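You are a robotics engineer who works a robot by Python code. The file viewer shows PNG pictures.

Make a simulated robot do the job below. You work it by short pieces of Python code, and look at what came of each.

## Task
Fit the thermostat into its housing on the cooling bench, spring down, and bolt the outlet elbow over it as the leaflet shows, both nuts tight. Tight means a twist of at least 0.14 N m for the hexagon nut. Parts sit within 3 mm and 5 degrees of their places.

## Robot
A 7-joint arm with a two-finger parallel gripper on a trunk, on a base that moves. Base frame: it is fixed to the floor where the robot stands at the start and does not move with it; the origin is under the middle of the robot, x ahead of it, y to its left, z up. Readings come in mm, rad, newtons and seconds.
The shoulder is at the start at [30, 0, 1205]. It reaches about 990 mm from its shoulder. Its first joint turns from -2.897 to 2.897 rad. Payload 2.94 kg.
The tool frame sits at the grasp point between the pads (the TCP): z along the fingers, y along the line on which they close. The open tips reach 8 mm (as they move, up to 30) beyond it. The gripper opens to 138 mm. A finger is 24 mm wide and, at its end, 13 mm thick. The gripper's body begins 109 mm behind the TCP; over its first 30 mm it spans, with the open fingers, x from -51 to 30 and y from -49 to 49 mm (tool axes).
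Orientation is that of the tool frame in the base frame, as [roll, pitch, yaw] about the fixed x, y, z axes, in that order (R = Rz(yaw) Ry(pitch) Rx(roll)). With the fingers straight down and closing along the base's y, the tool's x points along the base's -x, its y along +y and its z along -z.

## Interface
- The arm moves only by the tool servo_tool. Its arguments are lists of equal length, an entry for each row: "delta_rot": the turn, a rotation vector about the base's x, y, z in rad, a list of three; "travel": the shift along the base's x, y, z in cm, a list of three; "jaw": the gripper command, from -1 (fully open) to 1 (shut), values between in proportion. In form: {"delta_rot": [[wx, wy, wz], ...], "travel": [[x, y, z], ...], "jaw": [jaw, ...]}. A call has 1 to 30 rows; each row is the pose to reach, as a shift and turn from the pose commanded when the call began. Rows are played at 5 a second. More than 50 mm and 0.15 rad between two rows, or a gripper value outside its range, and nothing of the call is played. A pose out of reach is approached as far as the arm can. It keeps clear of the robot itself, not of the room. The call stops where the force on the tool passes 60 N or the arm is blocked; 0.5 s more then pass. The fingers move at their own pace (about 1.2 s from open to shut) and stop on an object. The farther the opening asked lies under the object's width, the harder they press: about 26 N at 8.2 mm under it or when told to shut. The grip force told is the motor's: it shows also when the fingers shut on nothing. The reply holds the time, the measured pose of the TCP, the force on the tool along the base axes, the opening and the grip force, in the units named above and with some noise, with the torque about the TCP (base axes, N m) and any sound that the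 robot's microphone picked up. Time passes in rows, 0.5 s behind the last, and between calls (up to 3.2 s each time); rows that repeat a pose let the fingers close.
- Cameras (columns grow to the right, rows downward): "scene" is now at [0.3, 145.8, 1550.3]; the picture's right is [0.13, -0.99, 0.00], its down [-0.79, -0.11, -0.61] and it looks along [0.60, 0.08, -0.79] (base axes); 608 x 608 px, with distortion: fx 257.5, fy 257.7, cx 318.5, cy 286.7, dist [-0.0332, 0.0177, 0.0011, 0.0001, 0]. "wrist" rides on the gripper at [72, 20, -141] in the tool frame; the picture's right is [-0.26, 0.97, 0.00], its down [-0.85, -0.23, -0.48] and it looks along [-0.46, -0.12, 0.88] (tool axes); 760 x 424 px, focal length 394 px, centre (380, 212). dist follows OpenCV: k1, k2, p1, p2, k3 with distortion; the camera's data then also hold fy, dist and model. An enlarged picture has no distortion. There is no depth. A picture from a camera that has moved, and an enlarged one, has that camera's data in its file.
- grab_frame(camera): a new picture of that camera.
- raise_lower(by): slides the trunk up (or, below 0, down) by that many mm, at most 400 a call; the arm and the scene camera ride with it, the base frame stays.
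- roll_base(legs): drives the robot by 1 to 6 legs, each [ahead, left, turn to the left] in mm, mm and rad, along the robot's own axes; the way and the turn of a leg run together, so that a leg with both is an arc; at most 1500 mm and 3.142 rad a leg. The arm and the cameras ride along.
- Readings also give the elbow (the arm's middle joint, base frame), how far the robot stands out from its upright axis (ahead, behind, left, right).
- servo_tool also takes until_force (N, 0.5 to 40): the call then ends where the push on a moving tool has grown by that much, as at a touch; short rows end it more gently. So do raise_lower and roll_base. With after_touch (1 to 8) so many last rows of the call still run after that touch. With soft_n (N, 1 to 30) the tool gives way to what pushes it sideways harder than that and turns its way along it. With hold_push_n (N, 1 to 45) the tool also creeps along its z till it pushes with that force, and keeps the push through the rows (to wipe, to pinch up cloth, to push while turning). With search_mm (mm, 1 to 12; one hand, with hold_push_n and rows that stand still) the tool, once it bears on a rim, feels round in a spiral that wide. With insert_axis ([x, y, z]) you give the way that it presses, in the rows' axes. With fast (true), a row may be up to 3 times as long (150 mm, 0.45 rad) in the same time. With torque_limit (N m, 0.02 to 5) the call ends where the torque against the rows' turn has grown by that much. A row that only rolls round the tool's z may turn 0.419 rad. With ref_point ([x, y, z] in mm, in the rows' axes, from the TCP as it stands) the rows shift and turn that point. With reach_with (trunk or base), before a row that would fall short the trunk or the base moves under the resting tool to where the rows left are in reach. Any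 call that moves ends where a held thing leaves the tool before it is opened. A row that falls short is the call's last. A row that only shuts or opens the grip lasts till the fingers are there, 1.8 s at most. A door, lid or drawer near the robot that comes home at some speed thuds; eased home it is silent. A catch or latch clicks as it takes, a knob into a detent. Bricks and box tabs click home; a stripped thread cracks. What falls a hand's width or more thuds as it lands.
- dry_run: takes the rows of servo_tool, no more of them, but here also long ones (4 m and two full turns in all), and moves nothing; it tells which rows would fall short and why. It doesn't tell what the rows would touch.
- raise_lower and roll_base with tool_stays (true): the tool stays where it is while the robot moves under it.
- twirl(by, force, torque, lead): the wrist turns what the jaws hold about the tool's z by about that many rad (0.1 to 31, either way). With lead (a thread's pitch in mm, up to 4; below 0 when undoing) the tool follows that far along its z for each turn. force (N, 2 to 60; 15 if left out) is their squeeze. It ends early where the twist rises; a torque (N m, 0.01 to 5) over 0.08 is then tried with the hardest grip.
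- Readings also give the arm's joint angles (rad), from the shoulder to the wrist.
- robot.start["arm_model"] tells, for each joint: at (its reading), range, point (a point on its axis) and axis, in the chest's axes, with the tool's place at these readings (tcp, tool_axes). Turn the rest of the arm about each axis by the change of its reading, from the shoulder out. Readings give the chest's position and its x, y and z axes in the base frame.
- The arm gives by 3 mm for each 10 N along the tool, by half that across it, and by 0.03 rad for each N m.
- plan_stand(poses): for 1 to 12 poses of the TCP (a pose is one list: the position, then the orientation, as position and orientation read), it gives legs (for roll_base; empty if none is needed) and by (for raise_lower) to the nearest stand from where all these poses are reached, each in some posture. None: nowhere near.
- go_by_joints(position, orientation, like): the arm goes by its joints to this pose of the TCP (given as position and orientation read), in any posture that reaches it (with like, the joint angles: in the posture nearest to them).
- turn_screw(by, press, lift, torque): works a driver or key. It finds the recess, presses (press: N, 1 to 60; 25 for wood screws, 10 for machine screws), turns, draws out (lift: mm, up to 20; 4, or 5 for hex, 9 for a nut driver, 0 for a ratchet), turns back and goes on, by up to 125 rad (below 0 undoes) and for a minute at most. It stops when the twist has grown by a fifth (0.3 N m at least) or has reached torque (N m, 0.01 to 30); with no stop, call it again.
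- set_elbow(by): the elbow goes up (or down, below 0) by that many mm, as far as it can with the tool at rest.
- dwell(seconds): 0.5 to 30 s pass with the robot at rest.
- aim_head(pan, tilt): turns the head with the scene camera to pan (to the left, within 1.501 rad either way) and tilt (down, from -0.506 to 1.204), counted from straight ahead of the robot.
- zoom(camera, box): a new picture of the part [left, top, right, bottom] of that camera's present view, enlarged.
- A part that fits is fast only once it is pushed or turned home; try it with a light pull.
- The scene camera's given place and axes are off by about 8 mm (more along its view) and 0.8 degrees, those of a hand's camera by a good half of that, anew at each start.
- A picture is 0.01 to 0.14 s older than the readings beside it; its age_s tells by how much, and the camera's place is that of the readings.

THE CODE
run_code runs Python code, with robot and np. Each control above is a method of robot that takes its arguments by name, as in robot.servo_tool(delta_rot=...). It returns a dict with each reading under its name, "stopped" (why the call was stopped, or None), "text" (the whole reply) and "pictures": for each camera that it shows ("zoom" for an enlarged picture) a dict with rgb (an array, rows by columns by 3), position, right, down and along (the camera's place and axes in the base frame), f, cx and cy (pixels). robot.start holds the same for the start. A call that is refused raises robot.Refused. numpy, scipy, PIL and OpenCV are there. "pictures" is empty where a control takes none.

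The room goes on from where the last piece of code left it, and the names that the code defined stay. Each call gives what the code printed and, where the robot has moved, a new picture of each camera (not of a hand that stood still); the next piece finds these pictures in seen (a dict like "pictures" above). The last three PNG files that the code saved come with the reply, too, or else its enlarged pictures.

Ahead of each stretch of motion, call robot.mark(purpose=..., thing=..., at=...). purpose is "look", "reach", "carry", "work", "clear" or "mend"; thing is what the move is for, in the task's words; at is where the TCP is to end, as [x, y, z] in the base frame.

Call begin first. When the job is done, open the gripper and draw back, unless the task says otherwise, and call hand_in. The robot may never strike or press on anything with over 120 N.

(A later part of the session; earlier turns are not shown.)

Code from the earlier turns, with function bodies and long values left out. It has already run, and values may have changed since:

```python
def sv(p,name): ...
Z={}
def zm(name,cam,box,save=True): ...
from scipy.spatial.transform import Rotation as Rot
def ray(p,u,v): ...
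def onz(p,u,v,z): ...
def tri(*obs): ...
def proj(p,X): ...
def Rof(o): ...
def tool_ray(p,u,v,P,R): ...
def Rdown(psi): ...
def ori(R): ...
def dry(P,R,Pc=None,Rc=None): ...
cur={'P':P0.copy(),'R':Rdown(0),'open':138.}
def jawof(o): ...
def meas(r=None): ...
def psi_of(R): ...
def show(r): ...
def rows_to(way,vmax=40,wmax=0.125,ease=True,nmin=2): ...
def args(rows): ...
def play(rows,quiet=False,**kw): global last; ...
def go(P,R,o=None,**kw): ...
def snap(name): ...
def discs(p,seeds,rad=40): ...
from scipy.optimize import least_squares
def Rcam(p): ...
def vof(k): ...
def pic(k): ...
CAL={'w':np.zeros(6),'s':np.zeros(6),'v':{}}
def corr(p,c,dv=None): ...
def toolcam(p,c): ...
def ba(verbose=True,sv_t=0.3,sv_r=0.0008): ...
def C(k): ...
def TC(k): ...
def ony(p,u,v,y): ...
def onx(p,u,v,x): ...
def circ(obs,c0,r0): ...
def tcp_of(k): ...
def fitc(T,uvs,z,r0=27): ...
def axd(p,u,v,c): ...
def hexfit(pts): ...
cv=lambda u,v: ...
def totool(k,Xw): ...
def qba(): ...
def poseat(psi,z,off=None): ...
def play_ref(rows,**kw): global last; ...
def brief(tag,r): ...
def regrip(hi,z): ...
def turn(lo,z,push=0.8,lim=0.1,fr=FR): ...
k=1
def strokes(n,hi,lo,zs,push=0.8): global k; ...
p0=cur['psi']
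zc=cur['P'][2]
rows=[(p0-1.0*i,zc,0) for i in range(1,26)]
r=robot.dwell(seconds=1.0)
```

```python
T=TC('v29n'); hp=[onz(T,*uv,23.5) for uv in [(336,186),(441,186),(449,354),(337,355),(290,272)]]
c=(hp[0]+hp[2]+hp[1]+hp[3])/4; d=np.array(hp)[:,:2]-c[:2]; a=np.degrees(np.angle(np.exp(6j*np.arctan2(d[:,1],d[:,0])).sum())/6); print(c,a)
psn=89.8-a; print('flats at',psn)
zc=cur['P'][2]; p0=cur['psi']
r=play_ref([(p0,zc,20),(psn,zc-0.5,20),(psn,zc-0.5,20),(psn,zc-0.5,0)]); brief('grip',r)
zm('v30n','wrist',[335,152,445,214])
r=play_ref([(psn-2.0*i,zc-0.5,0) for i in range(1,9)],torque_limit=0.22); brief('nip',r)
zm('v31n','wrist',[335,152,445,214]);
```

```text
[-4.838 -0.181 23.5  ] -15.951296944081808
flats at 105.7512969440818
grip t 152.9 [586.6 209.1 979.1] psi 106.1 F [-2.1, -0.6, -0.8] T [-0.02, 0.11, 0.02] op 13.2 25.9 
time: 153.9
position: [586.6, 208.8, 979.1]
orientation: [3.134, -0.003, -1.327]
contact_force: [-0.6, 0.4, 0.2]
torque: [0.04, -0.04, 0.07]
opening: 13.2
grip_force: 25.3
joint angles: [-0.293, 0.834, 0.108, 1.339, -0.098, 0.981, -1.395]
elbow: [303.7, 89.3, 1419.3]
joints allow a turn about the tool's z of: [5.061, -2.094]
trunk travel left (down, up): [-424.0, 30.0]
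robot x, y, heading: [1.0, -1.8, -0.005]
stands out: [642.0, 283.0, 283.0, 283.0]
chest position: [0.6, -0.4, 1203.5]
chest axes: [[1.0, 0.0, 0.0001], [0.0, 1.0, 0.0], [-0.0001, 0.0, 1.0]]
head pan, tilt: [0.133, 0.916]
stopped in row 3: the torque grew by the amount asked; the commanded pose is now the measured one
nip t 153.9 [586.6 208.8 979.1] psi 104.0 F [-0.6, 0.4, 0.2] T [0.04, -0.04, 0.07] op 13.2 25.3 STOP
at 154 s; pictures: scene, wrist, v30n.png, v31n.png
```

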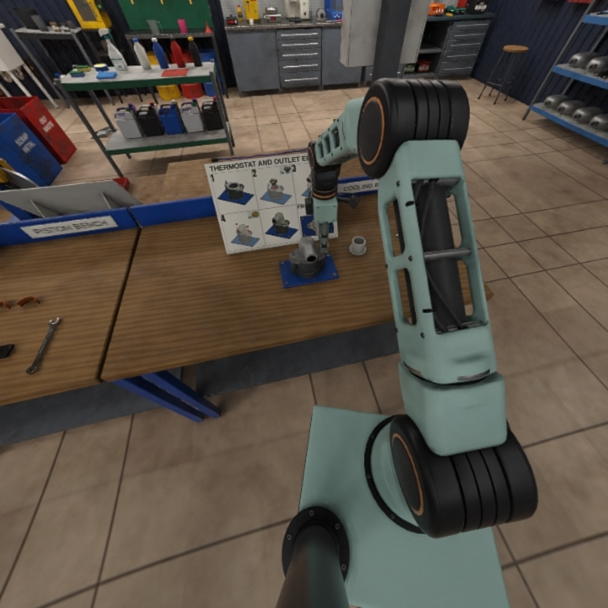

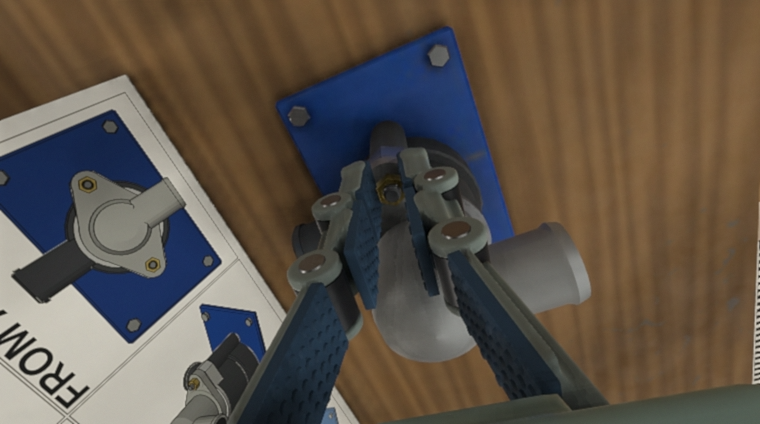

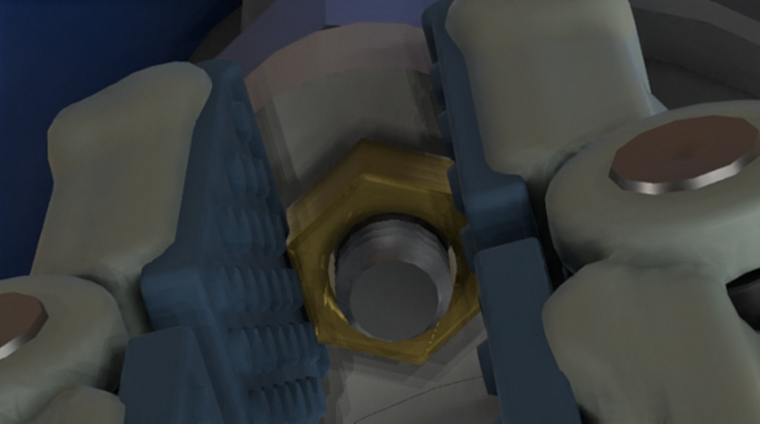

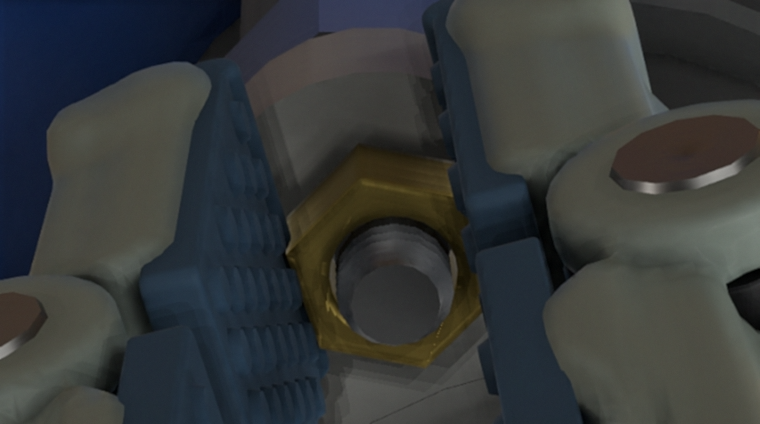

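```python
cur['P']=np.array([587.8,208.6,978.5]); cur['R']=Rdown(104)
robot.mark(purpose='clear',thing='first nut',at=[590,203,1005])
Pc=cur['P'].copy()
r=play([(Pc,cur['R'],21),(Pc+[0,0,6],cur['R'],21),(Pc+[1,-3,18],cur['R'],21),(Pc+[5,-14,30],Rdown(103),21)])
snap('v32'); zm('v32n','wrist',[330,140,450,207],save=False); zm('s32','scene',[303,235,337,269])
X=CAL['X']; Rn=Rdown(86); Pn=np.r_[X['nutR'][:2],919]-4.8*Rn[:,0]
robot.mark(purpose='reach',thing='second nut',at=[float(Pn[0]),float(Pn[1]),902])
r=play(rows_to([([640,60,1000],Rdown(95),21),(Pn+[-3,10,25],Rn,21),(Pn,Rn,21)],vmax=35))
snap('v33'); print(tcp_of('v33')[0],Pn); zm('v33n','wrist',[310,110,470,200]); sv(Z['v32n'],'a.png')
```

```text
t 155.4 P [ 591.   193.4 1009.3] psi 102.99 zax [-0.007 -0.005 -1.   ] F [0.7, -0.2, 0.2] T [-0.01, -0.02, -0.02] open 20.5 grip 0.0 stop None q [-0.265, 0.791, 0.11, 1.326, -0.093, 1.037, -1.408]
t 158.2 P [669.8 -88.2 919.2] psi 86.38 zax [-0.007  0.002 -1.   ] F [0.0, -0.4, 0.8] T [0.01, 0.01, 0.03] open 20.5 grip 0.1 stop None q [0.164, 1.072, 0.054, 1.051, -0.054, 1.03, -1.618]
[670.367 -88.839 920.029] [671.987 -89.335 919.   ]
at 158 s; pictures: scene, wrist, s32.png, v33n.png, a.png
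```

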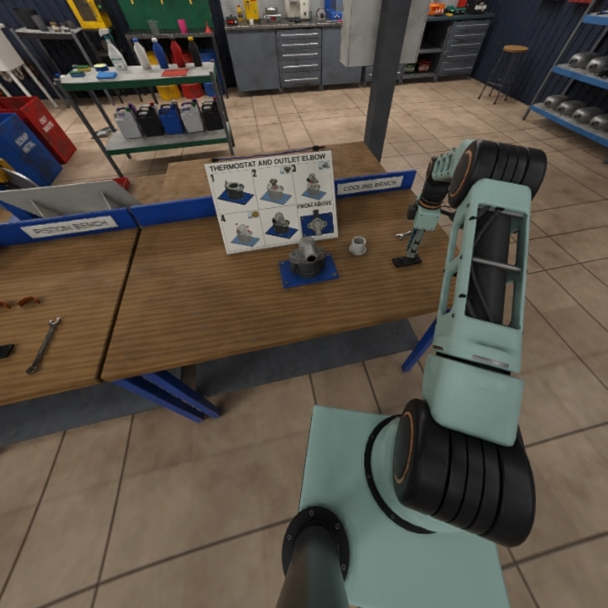

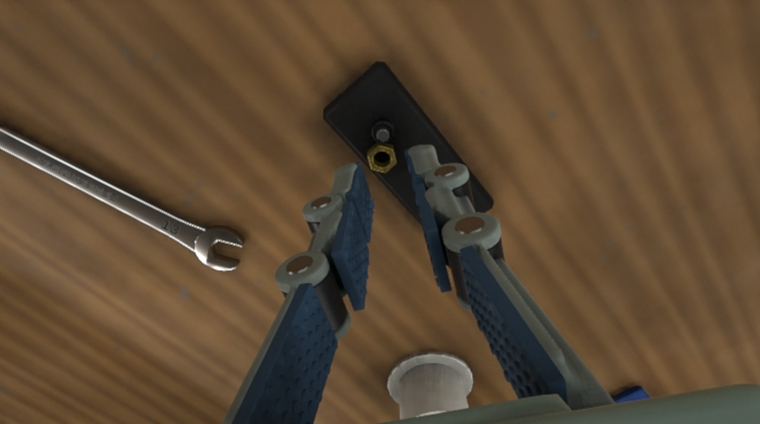

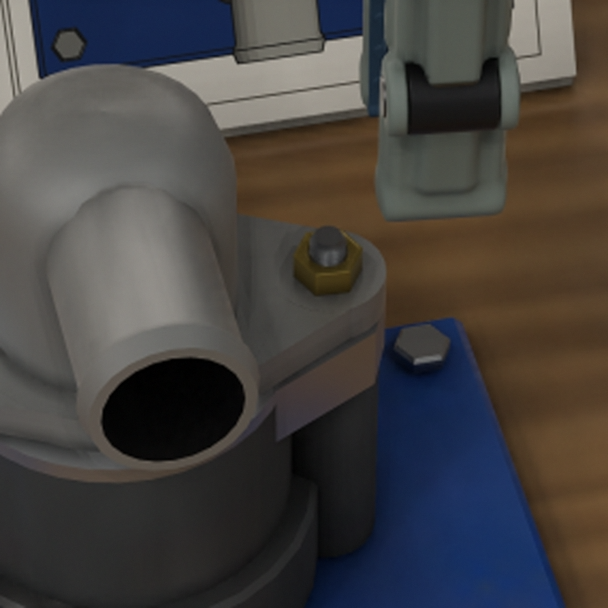

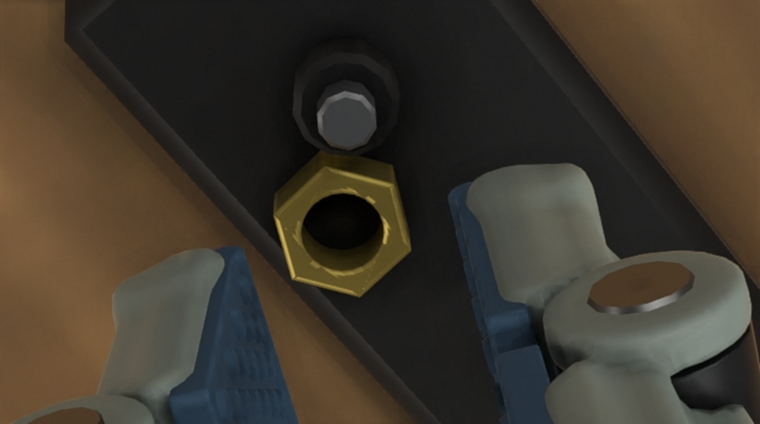

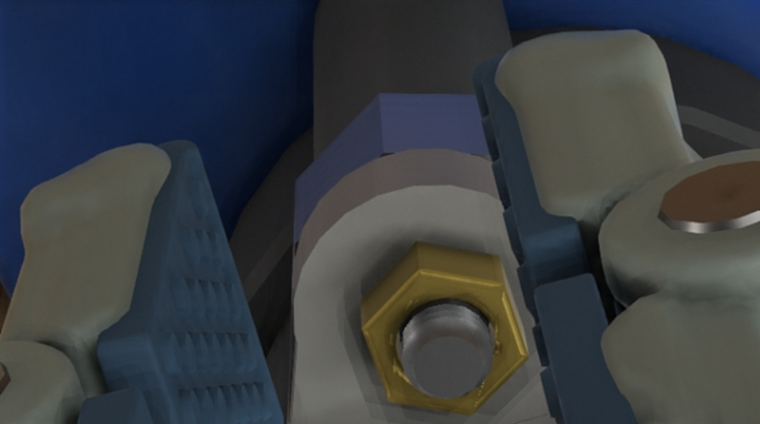

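```python
T=TC('v33n'); zz=919.7-878.7
hp=[onz(T,*uv,zz) for uv in [(325,166),(394,183),(411,249),(360,297),(292,280),(274,215)]]
c,rr,a=hexfit(hp); print(c,rr,a,'peg',onz(T,346,121,zz-6))
cur['R']=Rot.from_rotvec([-0.0015,0.007,0]).as_matrix()@Rn
Pg=cur['P']+Rn@np.array([c[0]-4.8,c[1],0])+np.array([-0.25,0,0]); print(Pg)
rows=[(Pg+[0,0,-dz],Rn,21) for dz in (4,9,13,15.5,17,18,18.8,19.6,20.4,21.2,22.0,22.8)]
r=play(rows,until_force=2.5)
snap('v34'); print(tcp_of('v34')[0],Pg); zm('v34n','wrist',[310,120,470,210]); zm('s34','scene',[385,235,429,279])
```

```text
[ 5.436 -1.951 41.   ] 7.489232804802505 0.508022351575126 peg [18.664  2.029 35.   ]
[673.639 -90.105 919.   ]
time: 160.4
position: [673.1, -89.6, 900.6]
orientation: [3.141, 0.003, -1.642]
contact_force: [-0.6, -0.1, 1.5]
torque: [0.03, 0.0, -0.01]
opening: 20.5
grip_force: 0.3
joint angles: [0.166, 1.105, 0.054, 1.042, -0.054, 0.997, -1.611]
elbow: [363.7, -53.6, 1334.0]
joints allow a turn about the tool's z of: [5.061, -1.571]
trunk travel left (down, up): [-424.0, 30.0]
robot x, y, heading: [1.0, -1.8, -0.005]
stands out: [722.0, 283.0, 283.0, 283.0]
chest position: [0.5, -0.4, 1203.5]
chest axes: [[1.0, 0.0, 0.0001], [0.0, 1.0, 0.0], [-0.0001, 0.0, 1.0]]
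head pan, tilt: [0.133, 0.916]
stopped in row 9: the force on the tool changed by as much as was asked; the commanded pose now lies on the row's line, as far along as the tool got
t 160.4 P [673.1 -89.6 900.6] psi 85.92 zax [-0.     0.003 -1.   ] F [-0.6, -0.1, 1.5] T [0.03, 0.0, -0.01] open 20.5 grip 0.3 stop stopped in row 9: the force on the tool changed by as much as was asked; the commanded pose now lies on the row's line, as far along as the tool got q [0.166, 1.105, 0.054, 1.042, -0.054, 0.997, -1.611]
[673.695 -90.278 901.435] [673.639 -90.105 919.   ]
at 160 s; pictures: scene, wrist, v34n.png, s34.png
```

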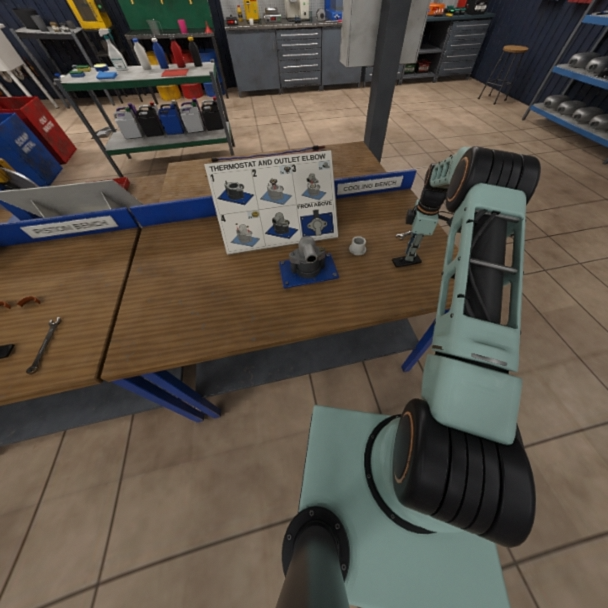

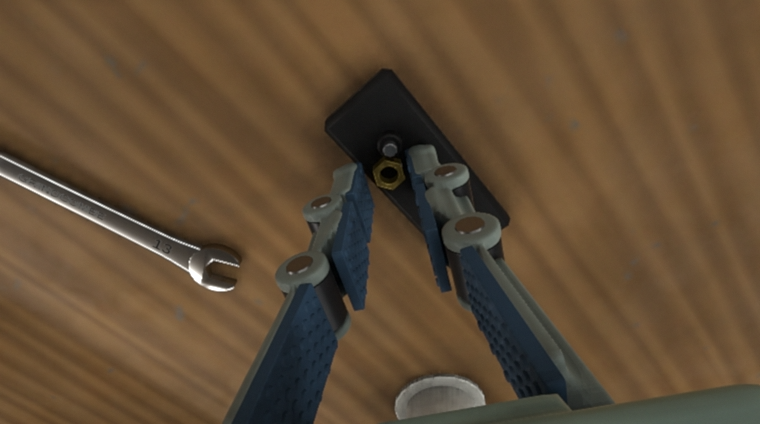

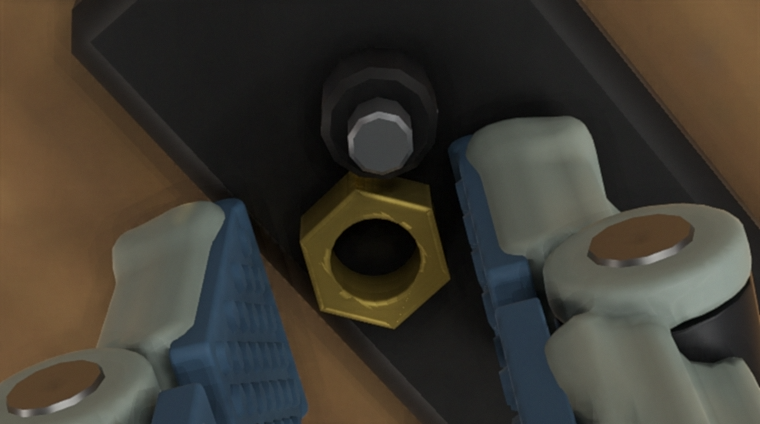

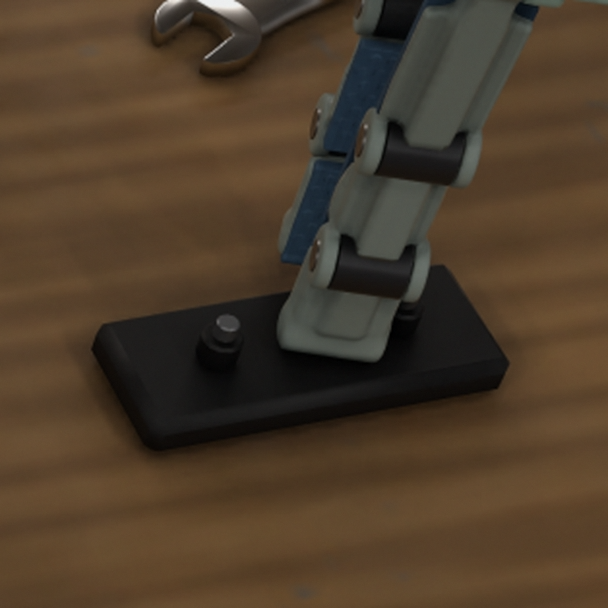

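```python
T=TC('v34n')
hp=[onz(T,*uv,22.3) for uv in [(357,189),(432,208),(450,279),(394,329),(321,311),(301,241)]]; c,rr,a=hexfit(hp); print(c,rr,a,onz(T,380,143,16.3))
cur['P']=np.array([Pg[0],Pg[1],900.8]);cur['R']=Rn
Pg=cur['P']+Rn@np.array([c[0]-4.8,c[1],-1.3])
r=play([(Pg,Rn,21),(Pg,Rn,12),(Pg,Rn,0),(Pg,Rn,0)])
snap('v35'); print(tcp_of('v35')[0],Pg); zm('v35n','wrist',[335,140,445,202]);
```

```text
[ 3.956  0.949 22.3  ] 7.471758791709498 0.6661608121781795 [17.266  4.779 16.3  ]
t 161.7 P [672.6 -90.2 901. ] psi 85.92 zax [-0.     0.005 -1.   ] F [-0.3, -1.0, 0.4] T [0.0, 0.02, 0.04] open 13.2 grip 22.9 stop None q [0.166, 1.101, 0.054, 1.049, -0.054, 0.995, -1.613]
[672.441 -89.362 901.196] [672.752 -89.197 902.1  ]
at 162 s; pictures: scene, wrist, v35n.png
```

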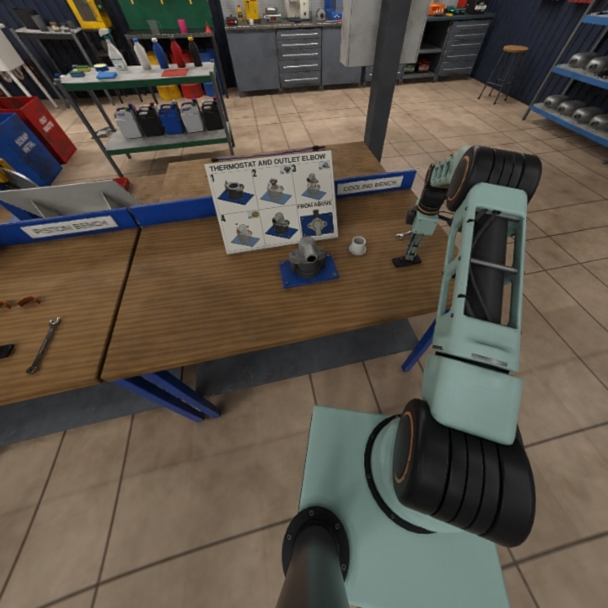

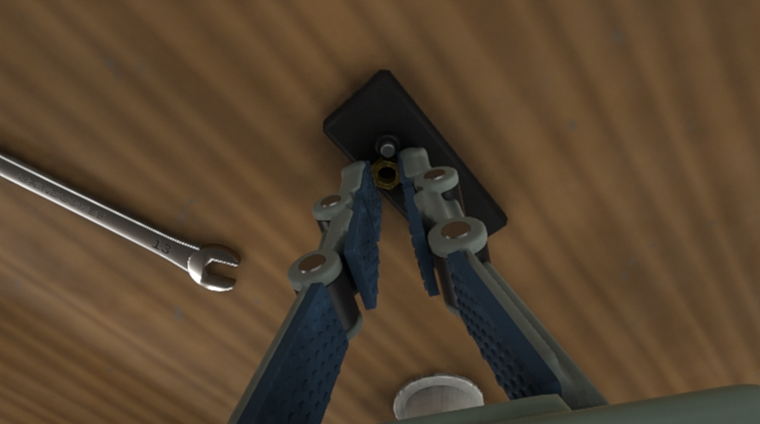

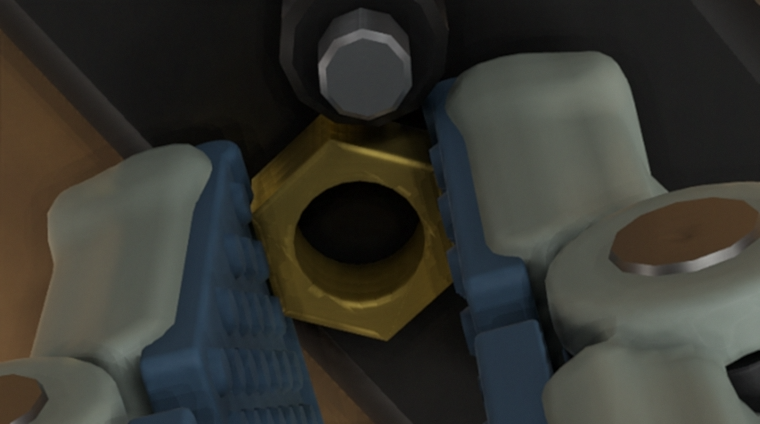

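```python
robot.mark(purpose='carry',thing='second nut',at=[549,304,983])
sL=CAL['X']['studL'].copy(); Rs=Rdown(141); Ps=np.r_[sL[:2],1022]-4.2*Rs[:,0]+np.array([0.6,0,0])
Pg=cur['P'].copy()
rows=[(Pg+[0,0,dz],Rn,0) for dz in (4,14,30)]
save=dict(cur); cur['P']=rows[-1][0]
rows2=rows_to([(Pg+[-8,25,80],Rdown(90),0),([625,90,1050],Rdown(110),0),([580,220,1066],Rdown(131),0),(Ps+[2,-6,36],Rs,0)],vmax=35)
rows2+=[(Ps+[0,0,dz],Rs,0) for dz in (24,10,3,0)]
cur.update(save); print(len(rows+rows2))
r=play(rows+rows2)
snap('v36'); print(tcp_of('v36')[0],Ps); zm('v36n','wrist',[310,110,470,200]);zm('s36','scene',[275,220,325,270])
```

```text
22
t 166.6 P [ 551.1  304.2 1020.7] psi 140.98 zax [-0.    -0.002 -1.   ] F [-0.1, 0.8, -0.2] T [-0.02, -0.02, 0.02] open 13.2 grip 22.2 stop None q [-0.358, 0.808, 0.291, 1.283, -0.239, 1.084, -1.787]
[ 549.731  303.816 1021.881] [ 549.992  303.676 1022.   ]
at 167 s; pictures: scene, wrist, v36n.png, s36.png
```

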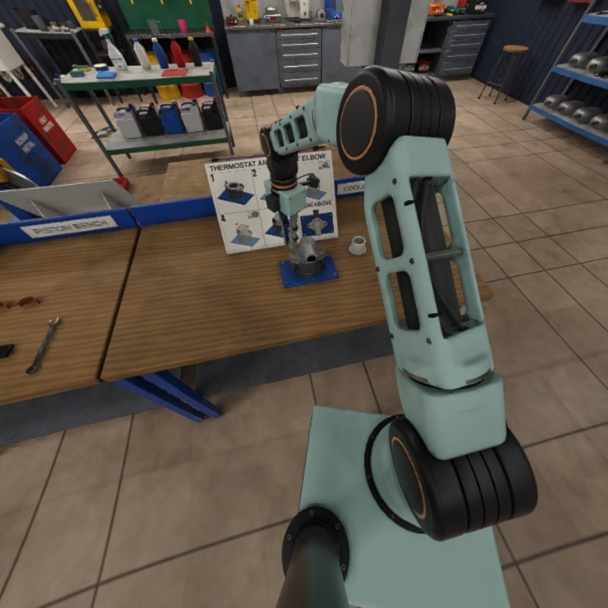

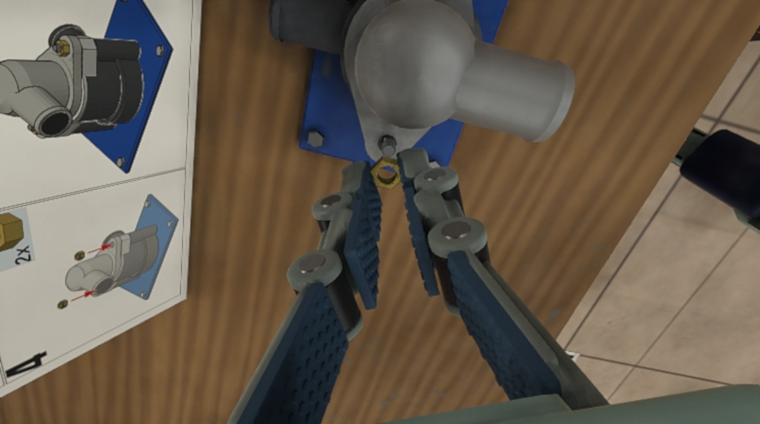

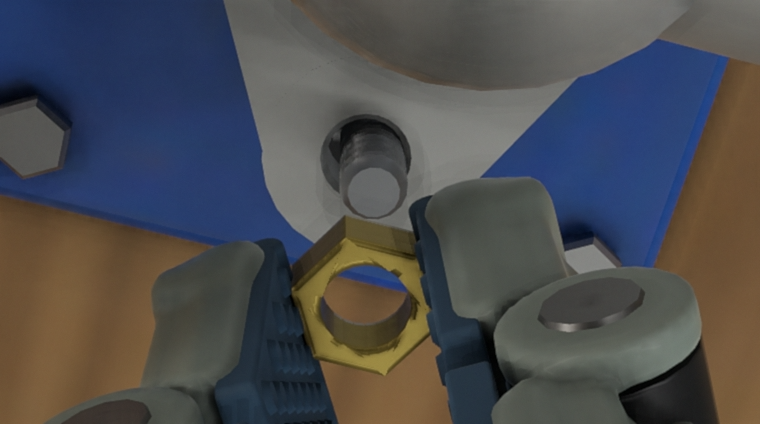

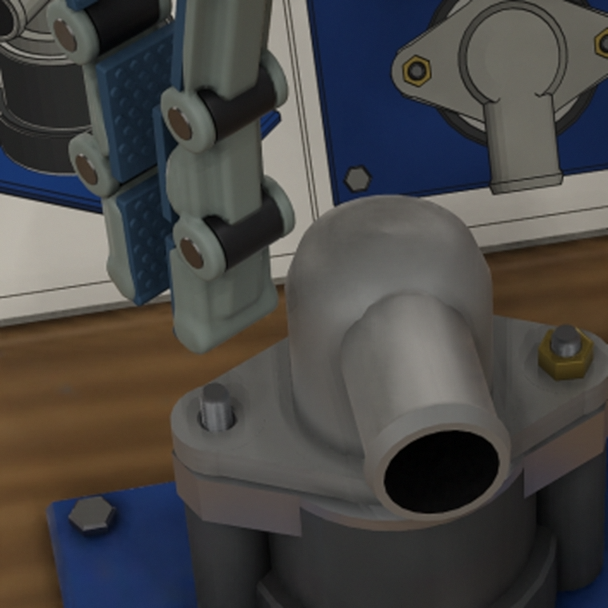

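```python
T=TC('v36n')
hp=[onz(T,*uv,22.8) for uv in [(346,238),(385,375),(314,359),(292,291)]]; nc=(hp[0]+hp[1])/2; print(nc,[np.linalg.norm(h-nc) for h in hp])
top=hp[0]; o,d=ray(T,345,215); t=((top[:2]-o[:2])@d[:2])/(d[:2]@d[:2]); print('corner bottom',top,o+t*d)
s=onz(T,374,193,62.5); print('stud',s,'hole',onz(T,366,156,62.5+11.5))
dd=s-nc; print(dd)
r=play([(cur['P']+Rs@np.array([dd[0]*f,dd[1]*f,z]),Rs,0) for f,z in ((0.6,6),(1,15),(1,23),(1,28),(1,30))])
snap('v37'); print(tcp_of('v37')[0],cur['P']); zm('v37n','wrist',[335,135,445,197]);zm('s37','scene',[280,238,310,268])
```

```text
[ 3.96  -0.033 22.8  ] [np.float64(7.371879224470074), np.float64(7.371879224470074), np.float64(7.380544743593145), np.float64(7.300896646410497)]
corner bottom [11.332  0.003 22.8  ] [11.355 -0.083 29.124]
stud [ 1.393  0.695 62.5  ] hole [ 2.257  0.098 74.   ]
[-2.567  0.728 39.7  ]
t 168.0 P [547.6 303.9 994.1] psi 140.98 zax [-0.001 -0.003 -1.   ] F [-0.4, 0.2, 0.0] T [0.0, -0.02, 0.04] open 13.2 grip 22.9 stop None q [-0.363, 0.838, 0.284, 1.316, -0.251, 1.025, -1.773]
[548.357 303.926 992.472] [547.538 304.726 992.   ]
at 168 s; pictures: scene, wrist, v37n.png, s37.png
```

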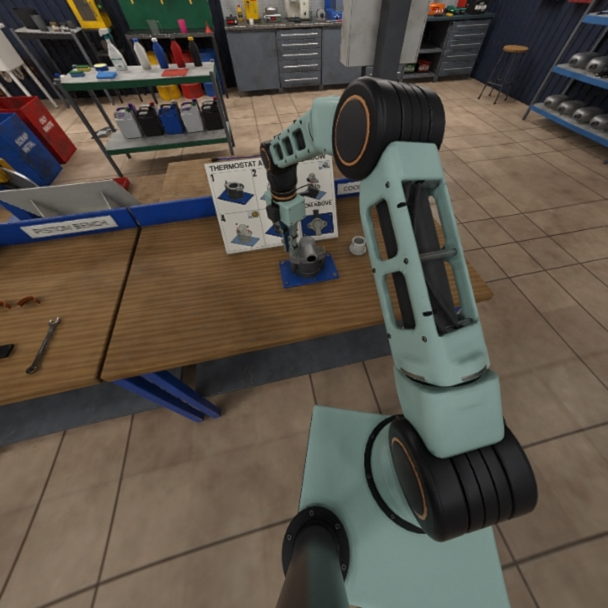

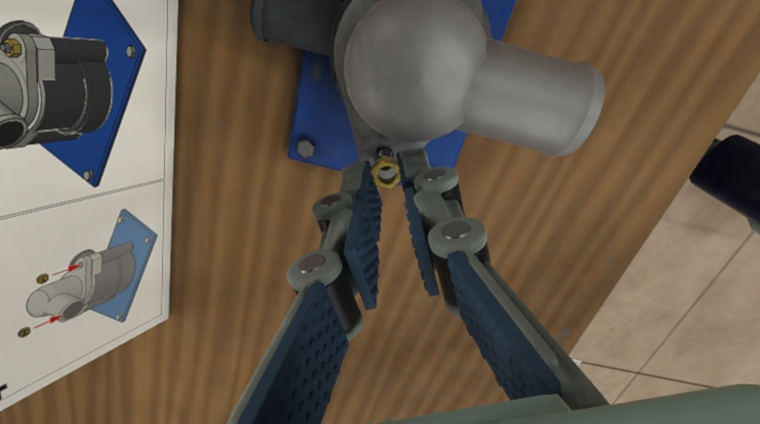

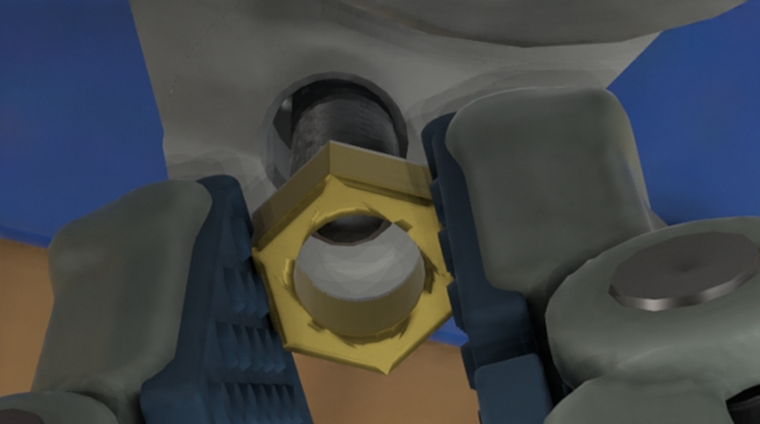

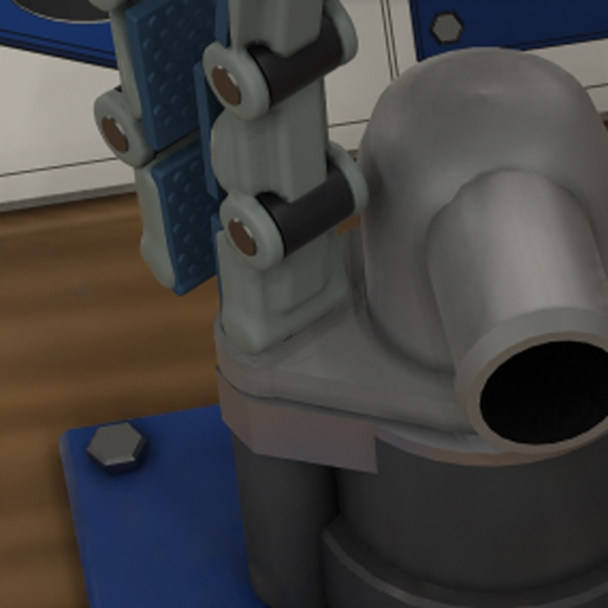

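```python
T=TC('v37n')
def fitr(T,uvs,z,r):
    pts=np.array([onz(T,u,v,z) for u,v in uvs]); s=least_squares(lambda x:np.linalg.norm(pts[:,:2]-x,axis=1)-r,[4.,0.]); return s.x,np.abs(s.fun).max()
h36=fitc(TC('v36n'),[(321,156),(335,125),(365,114),(396,126),(411,156),(335,188)],74,5.4); print('h36',h36)
for z in (32,33,34):
    print(z,'hole',fitc(T,[(262,143),(274,103),(300,80),(332,71),(370,81),(398,107),(408,143),(275,186)],z+11.5,5.4),'rim',fitr(T,[(312,234),(330,243),(350,245),(372,238),(391,222)],z+1,3.7))
```

```text
h36 (array([2.098, 0.014, 5.409]), np.float64(0.08491198116889187))
32 hole (array([ 6.087, -1.117,  5.376]), np.float64(0.10258639507476985)) rim (array([ 5.878, -0.388]), np.float64(0.03357300972341415))
33 hole (array([ 5.736, -1.21 ,  5.404]), np.float64(0.10313644278881107)) rim (array([ 5.481, -0.485]), np.float64(0.03572619905718444))
34 hole (array([ 5.386, -1.303,  5.433]), np.float64(0.10368649161537746)) rim (array([ 5.084, -0.582]), np.float64(0.03788435801442969))
at 168 s; pictures: none, as the robot has not moved
```

```python
Pc=cur['P']+Rs@np.array([1.1,-0.5,0])
dzs=[0.8,1.8,2.7,3.5,4.3,5.1,5.9,6.7,7.5,8.2,8.8,9.4,10.0,10.6,11.2,11.8,12.4]
r=play([(Pc+[0,0,-dz],Rs,0) for dz in dzs],until_force=4)
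snap('v38'); print(tcp_of('v38')[0],Pc); zm('v38n','wrist',[335,135,445,197]);zm('s38','scene',[280,238,310,268])
```

```text
time: 171.4
position: [548.7, 302.8, 983.9]
orientation: [3.139, -0.002, -0.681]
contact_force: [0.3, 0.2, 1.4]
torque: [-0.04, -0.04, -0.01]
opening: 13.2
grip_force: 22.3
joint angles: [-0.363, 0.855, 0.283, 1.314, -0.257, 1.011, -1.772]
elbow: [301.0, 111.5, 1413.9]
joints allow a turn about the tool's z of: [5.411, -1.571]
trunk travel left (down, up): [-424.0, 30.0]
robot x, y, heading: [1.0, -1.8, -0.005]
stands out: [613.0, 283.0, 361.0, 283.0]
chest position: [0.6, -0.4, 1202.9]
chest axes: [[1.0, 0.0, 0.0], [0.0, 1.0, 0.0001], [0.0, -0.0001, 1.0]]
head pan, tilt: [0.133, 0.916]
stopped in row 15: the force on the tool changed by as much as was asked; the commanded pose now lies on the row's line, as far along as the tool got
t 171.4 P [548.7 302.8 983.9] psi 140.98 zax [-0.    -0.003 -1.   ] F [0.3, 0.2, 1.4] T [-0.04, -0.04, -0.01] open 13.2 grip 22.3 stop stopped in row 15: the force on the tool changed by as much as was asked; the commanded pose now lies on the row's line, as far along as the tool got q [-0.363, 0.855, 0.283, 1.314, -0.257, 1.011, -1.772]
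[548.994 303.589 983.003] [548.708 304.422 992.   ]
at 171 s; pictures: scene, wrist, v38n.png, s38.png
```

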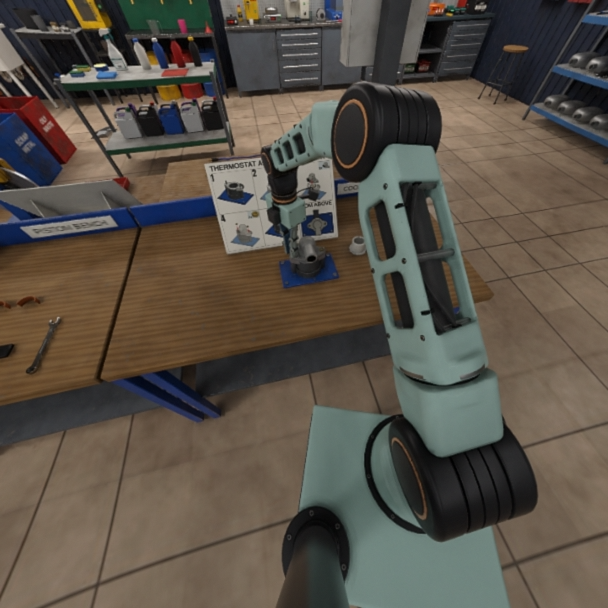

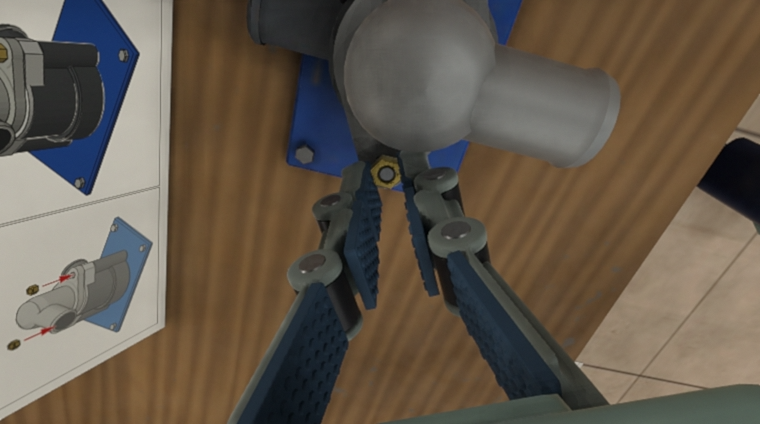

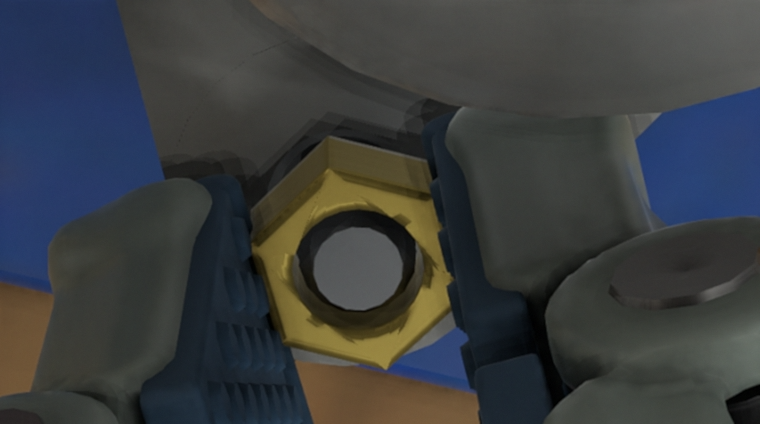

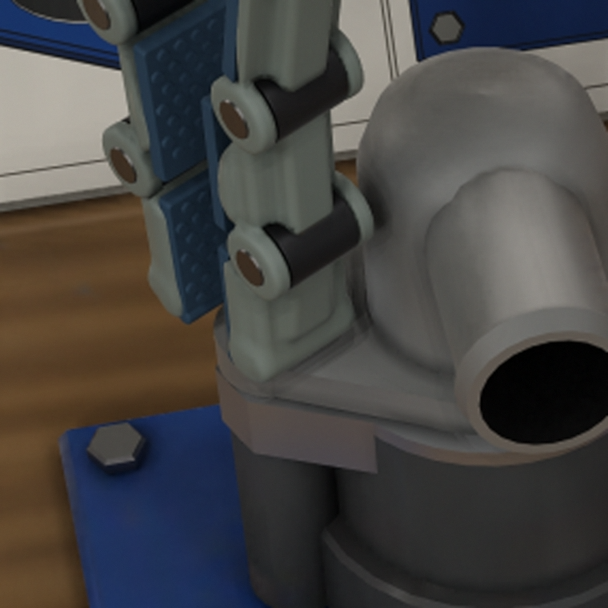

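```python
cur['P']=np.array([Pc[0],Pc[1],982.6]); cur['R']=Rs; cur['psi']=141
OFF=np.array([4.1,0,0]); AX=cur['P']+Rs@OFF; print(AX)
robot.mark(purpose='work',thing='second nut',at=[float(AX[0]),float(AX[1]),978])
k=0
print(strokes(6,141,81,983.0,push=0.9))
zm('v39n','wrist',[335,135,445,197]);zm('s39','scene',[280,238,310,268])
```

```text
[551.894 301.842 982.6  ]
turn0 t 172.6 [552.6 306.2 983.2] psi 80.9 F [0.7, -2.5, 0.5] T [-0.04, 0.01, -0.01] op 13.2 22.7 
  grip t 174.9 [548.2 305.  984.9] psi 140.8 F [-1.2, -1.4, -0.4] T [-0.07, 0.0, 0.01] op 13.2 26.0 
turn1 t 176.1 [552.6 305.8 984.3] psi 81.2 F [0.1, 0.1, -0.3] T [0.04, 0.01, 0.01] op 13.2 26.2 
  grip t 178.5 [547.8 304.5 983.9] psi 141.1 F [0.7, 1.5, -0.2] T [0.02, -0.01, 0.04] op 13.2 25.9 
turn2 t 179.7 [553.1 307.  983.3] psi 81.1 F [1.6, 0.2, 0.3] T [0.0, -0.02, 0.02] op 13.2 26.2 
  grip t 181.8 [546.7 305.8 985.1] psi 141.3 F [-0.5, -1.1, 0.0] T [0.0, 0.01, 0.03] op 13.2 25.6 
turn3 t 183.1 [552.3 306.4 984.4] psi 80.9 F [0.7, 3.0, 2.4] T [-0.01, -0.01, 0.05] op 13.2 25.8 
  grip t 185.5 [549.3 305.1 982.2] psi 141.0 F [0.3, 0.2, 0.1] T [-0.04, 0.04, 0.02] op 13.2 26.2 
turn4 t 186.7 [552.2 304.6 982.6] psi 80.7 F [0.4, -2.6, 1.9] T [-0.01, 0.02, 0.04] op 13.2 25.9 
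  grip t 189.0 [546.9 304.8 984.5] psi 141.3 F [-1.4, -1.4, 1.6] T [-0.02, 0.04, 0.01] op 13.2 26.2 
turn5 t 190.2 [552.7 307.1 984.4] psi 80.9 F [1.1, -0.1, 1.8] T [0.03, 0.01, 0.04] op 13.2 26.1 
  grip t 192.6 [548.3 305.  983.2] psi 141.0 F [-1.7, -2.3, -0.2] T [-0.01, 0.0, -0.01] op 13.2 25.4 
True
at 193 s; pictures: scene, wrist, v39n.png, s39.png
```

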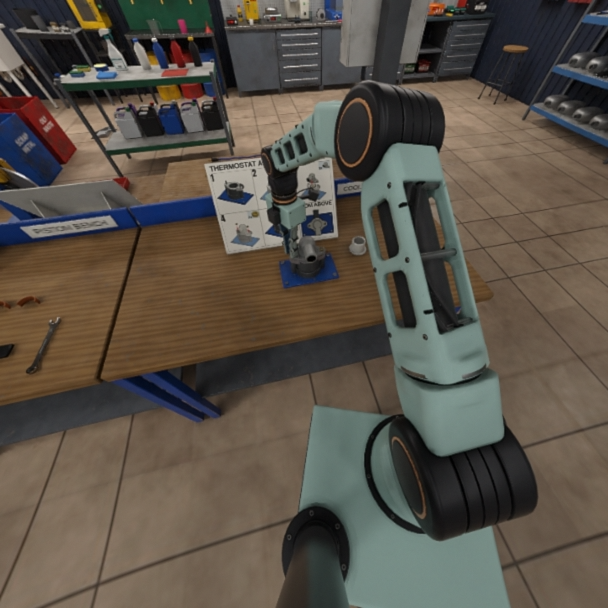

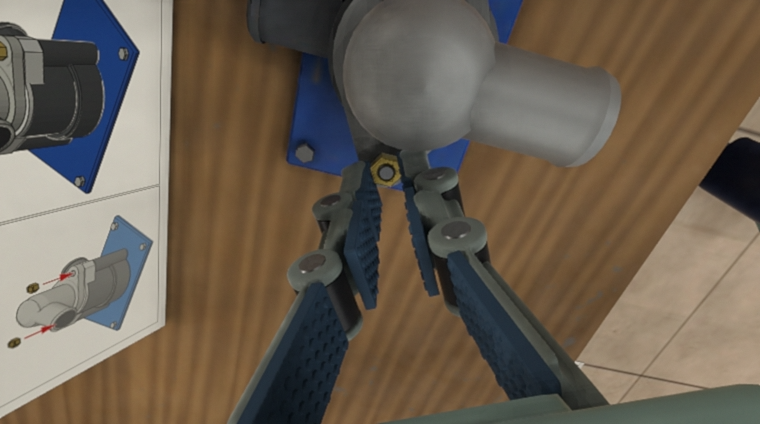

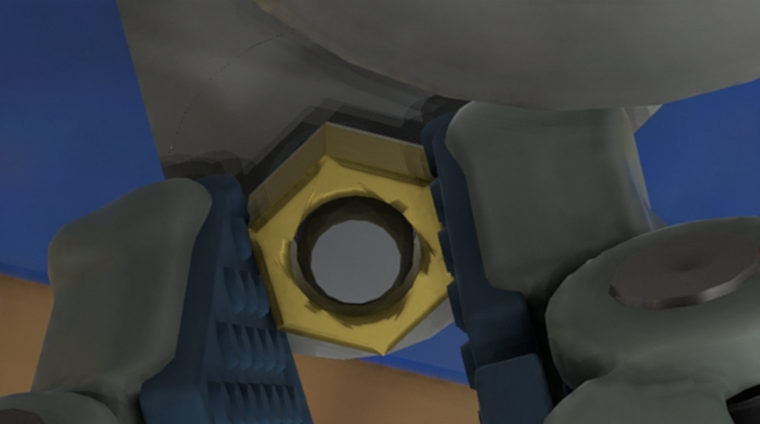

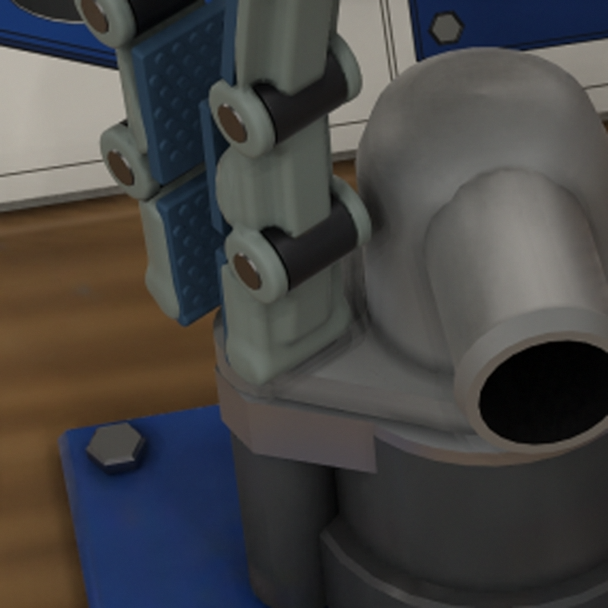

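```python
print(strokes(15,141,81,982.8,push=0.3))
zm('v40n','wrist',[335,135,445,197]);zm('s40','scene',[280,238,310,268]); print(k)
```

```text
turn6 t 193.8 [552.4 306.7 982.9] psi 81.0 F [1.2, -0.2, 1.9] T [0.02, 0.03, 0.02] op 13.2 25.7 
  grip t 195.9 [548.4 304.1 982.7] psi 141.1 F [1.6, 1.1, -0.6] T [0.04, -0.01, 0.05] op 13.2 25.8 
turn7 t 197.3 [552.6 306.5 983.7] psi 81.0 F [0.0, -2.8, 0.0] T [-0.06, -0.04, -0.01] op 13.2 25.5 
  grip t 199.6 [548.7 305.  982.4] psi 141.0 F [-1.8, -2.1, -0.6] T [-0.08, 0.05, -0.02] op 13.2 25.2 
turn8 t 200.8 [553.  305.4 981.1] psi 80.9 F [-1.3, -1.1, 0.0] T [0.02, 0.07, 0.02] op 13.2 25.5 
  grip t 202.9 [548.6 304.3 981.4] psi 141.3 F [-1.5, -1.1, 0.4] T [0.0, 0.02, -0.05] op 13.2 25.9 
turn9 t 204.1 [552.  305.9 981. ] psi 80.8 F [-1.9, -3.0, 0.1] T [0.0, 0.0, 0.01] op 13.2 26.5 
  grip t 206.4 [549.1 304.1 982.4] psi 141.3 F [-1.1, -2.1, -0.9] T [-0.06, 0.01, -0.04] op 13.2 25.9 
turn10 t 207.6 [552.4 305.2 982.3] psi 81.1 F [-1.1, -4.0, 0.1] T [-0.02, 0.01, 0.01] op 13.2 25.9 
  grip t 209.9 [549.  304.2 981.5] psi 141.2 F [-0.7, -1.4, 0.4] T [0.0, 0.04, 0.04] op 13.2 25.6 
turn11 t 211.1 [552.9 305.7 982.3] psi 80.7 F [-2.0, 0.0, 0.0] T [-0.02, 0.16, 0.0] op 13.2 25.7 
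  grip t 213.4 [549.2 304.1 982.9] psi 141.1 F [-1.2, -1.2, 0.6] T [-0.05, 0.0, -0.01] op 13.2 26.3 
turn12 t 214.8 [553.6 305.7 982.3] psi 80.9 F [0.2, -0.9, -0.4] T [0.02, 0.0, 0.0] op 13.2 25.7 
  grip t 216.9 [548.6 304.2 981.8] psi 141.2 F [-1.4, -1.3, -0.3] T [-0.01, 0.04, 0.02] op 13.2 25.8 
turn13 t 218.1 [553.5 305.3 981.7] psi 81.2 F [-1.9, -3.5, -0.8] T [-0.09, 0.13, 0.05] op 13.2 25.9 
  grip t 220.5 [548.8 303.3 982.4] psi 141.4 F [-2.9, -2.7, 0.9] T [-0.06, 0.06, -0.02] op 13.2 26.0 
turn14 t 221.7 [552.4 305.1 982.3] psi 81.0 F [-1.5, -2.2, 0.4] T [0.0, 0.01, 0.01] op 13.2 25.9 
  grip t 224.1 [548.9 304.3 981.1] psi 141.2 F [-2.4, -2.0, -0.1] T [-0.03, 0.01, 0.02] op 13.2 26.0 
turn15 t 225.5 [552.8 305.7 982.3] psi 80.8 F [-3.5, -2.9, 1.1] T [-0.07, 0.12, -0.04] op 13.2 25.8 
  grip t 228.8 [549.7 305.  980.5] psi 140.8 F [-1.4, -2.6, -1.0] T [-0.1, 0.02, -0.05] op 13.2 25.5 
turn16 t 229.9 [552.4 305.2 980.5] psi 81.3 F [-2.7, -2.2, -0.5] T [-0.02, 0.0, 0.01] op 13.2 25.8 
  grip t 232.3 [549.4 303.7 979.3] psi 141.3 F [-1.9, -1.5, -0.2] T [-0.03, 0.01, -0.01] op 13.2 25.7 
turn17 t 233.5 [553.6 305.3 979.9] psi 80.8 F [-2.2, -3.2, 1.0] T [-0.04, 0.04, 0.01] op 13.2 26.0 
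  grip t 235.6 [549.2 304.6 979.4] psi 141.3 F [-0.3, -0.4, -0.3] T [-0.06, 0.02, -0.02] op 13.2 25.6 
turn18 t 236.8 [552.6 304.9 978.8] psi 80.8 F [-1.3, -1.9, 0.3] T [0.0, 0.03, 0.04] op 13.2 25.8 
  grip t 238.9 [551.7 303.  980.4] psi 140.9 F [-0.3, -2.1, 1.2] T [-0.07, 0.06, 0.02] op 13.2 25.7 
turn19 t 240.1 [553.4 304.5 979.6] psi 81.2 F [-1.6, -4.3, 0.0] T [-0.08, 0.09, 0.02] op 13.2 26.3 
  grip t 242.6 [549.4 303.3 980.4] psi 141.3 F [-2.0, -1.7, 0.0] T [-0.03, 0.0, 0.02] op 13.2 25.4 
turn20 t 243.8 [551.7 304.8 979.4] psi 81.1 F [-3.3, -3.8, 0.4] T [-0.08, 0.03, 0.05] op 13.2 26.2 
  grip t 246.6 [549.6 303.7 979.7] psi 141.2 F [-1.4, -1.7, 0.4] T [0.01, 0.0, 0.01] op 13.2 26.0 
True
21
at 247 s; pictures: scene, wrist, v40n.png, s40.png
```

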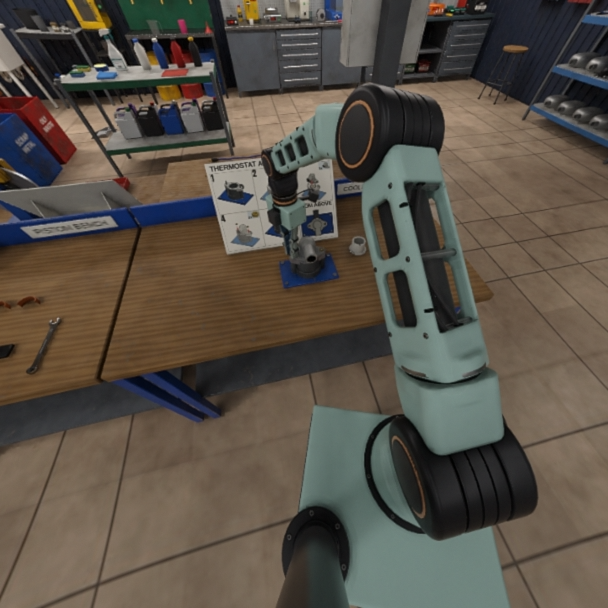

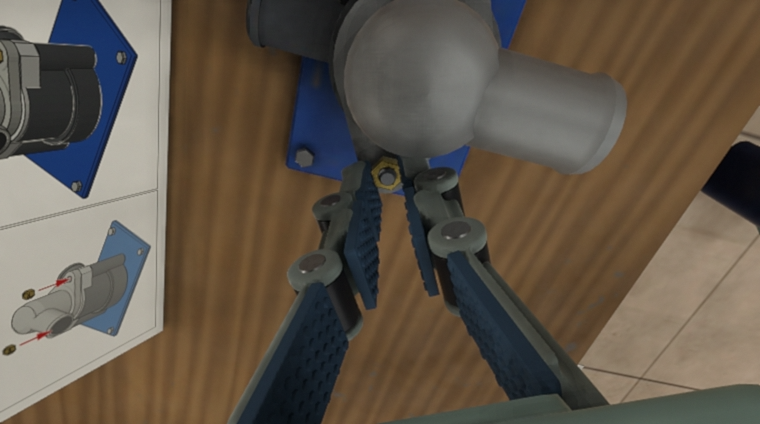

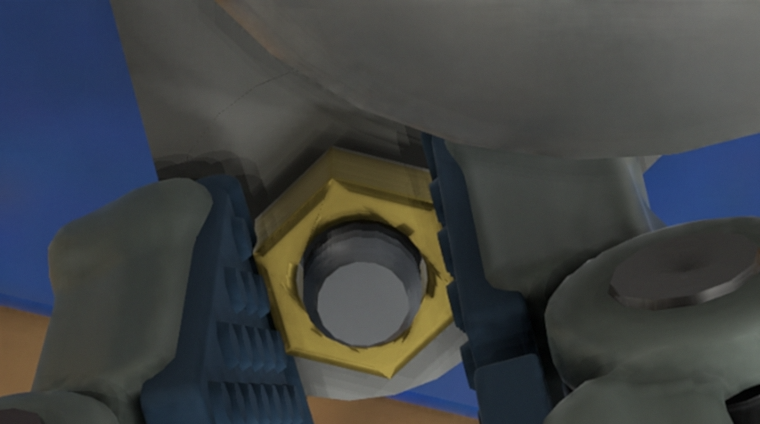

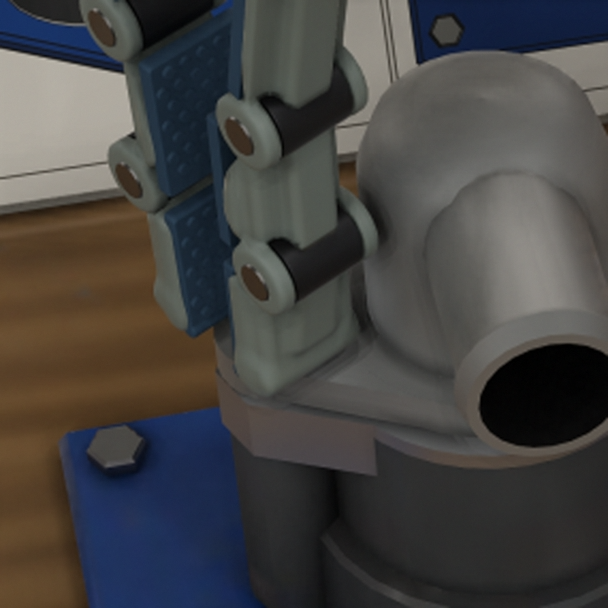

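```python
print(strokes(6,141,81,982.9,push=0.2))
zm('v41n','wrist',[335,135,445,197]); print(k,cur)
```

```text
turn21 t 247.8 [552.5 305.7 980.2] psi 81.3 F [-4.3, -3.9, 0.6] T [-0.04, 0.1, -0.03] op 13.2 26.1 
  grip t 250.6 [549.5 302.8 980. ] psi 141.2 F [-1.6, -1.8, 0.2] T [-0.02, 0.01, 0.01] op 13.2 25.5 
turn22 t 251.8 [552.6 304.6 978.8] psi 80.6 F [-3.7, -3.3, 0.6] T [-0.07, 0.11, 0.03] op 13.2 25.9 
  grip t 254.5 [548.2 304.5 980.3] psi 141.2 F [-2.3, -0.7, 0.2] T [-0.04, 0.0, 0.04] op 13.2 26.2 
time: 255.9
position: [552.3, 306.5, 980.6]
orientation: [3.135, 0.0, -1.623]
contact_force: [-1.2, -0.3, 0.4]
torque: [-0.01, 0.01, -0.12]
opening: 13.2
grip_force: 26.0
joint angles: [-0.429, 0.862, 0.166, 1.29, -0.141, 1.005, -0.904]
elbow: [293.3, 131.5, 1413.4]
joints allow a turn about the tool's z of: [4.538, -2.443]
trunk travel left (down, up): [-424.0, 29.0]
robot x, y, heading: [1.0, -1.8, -0.005]
stands out: [606.0, 283.0, 358.0, 283.0]
chest position: [-0.7, 0.0, 1203.2]
chest axes: [[1.0, 0.0, 0.0001], [0.0, 1.0, -0.0001], [-0.0001, 0.0001, 1.0]]
head pan, tilt: [0.133, 0.916]
stopped in row 4: the torque grew by the amount asked; the commanded pose is now the measured one
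turn23 t 255.9 [552.3 306.5 980.6] psi 87.0 F [-1.2, -0.3, 0.4] T [-0.01, 0.01, -0.12] op 13.2 26.0 STOP
False
23 {'P': array([552.108, 305.936, 977.7  ]), 'R': array([[-0.052, -0.999,  0.   ],
       [-0.999,  0.052,  0.   ],
       [ 0.   ,  0.   , -1.   ]]), 'open': 0, 'psi': np.float64(87.00894985026738)}
at 256 s; pictures: scene, wrist, v41n.png
```

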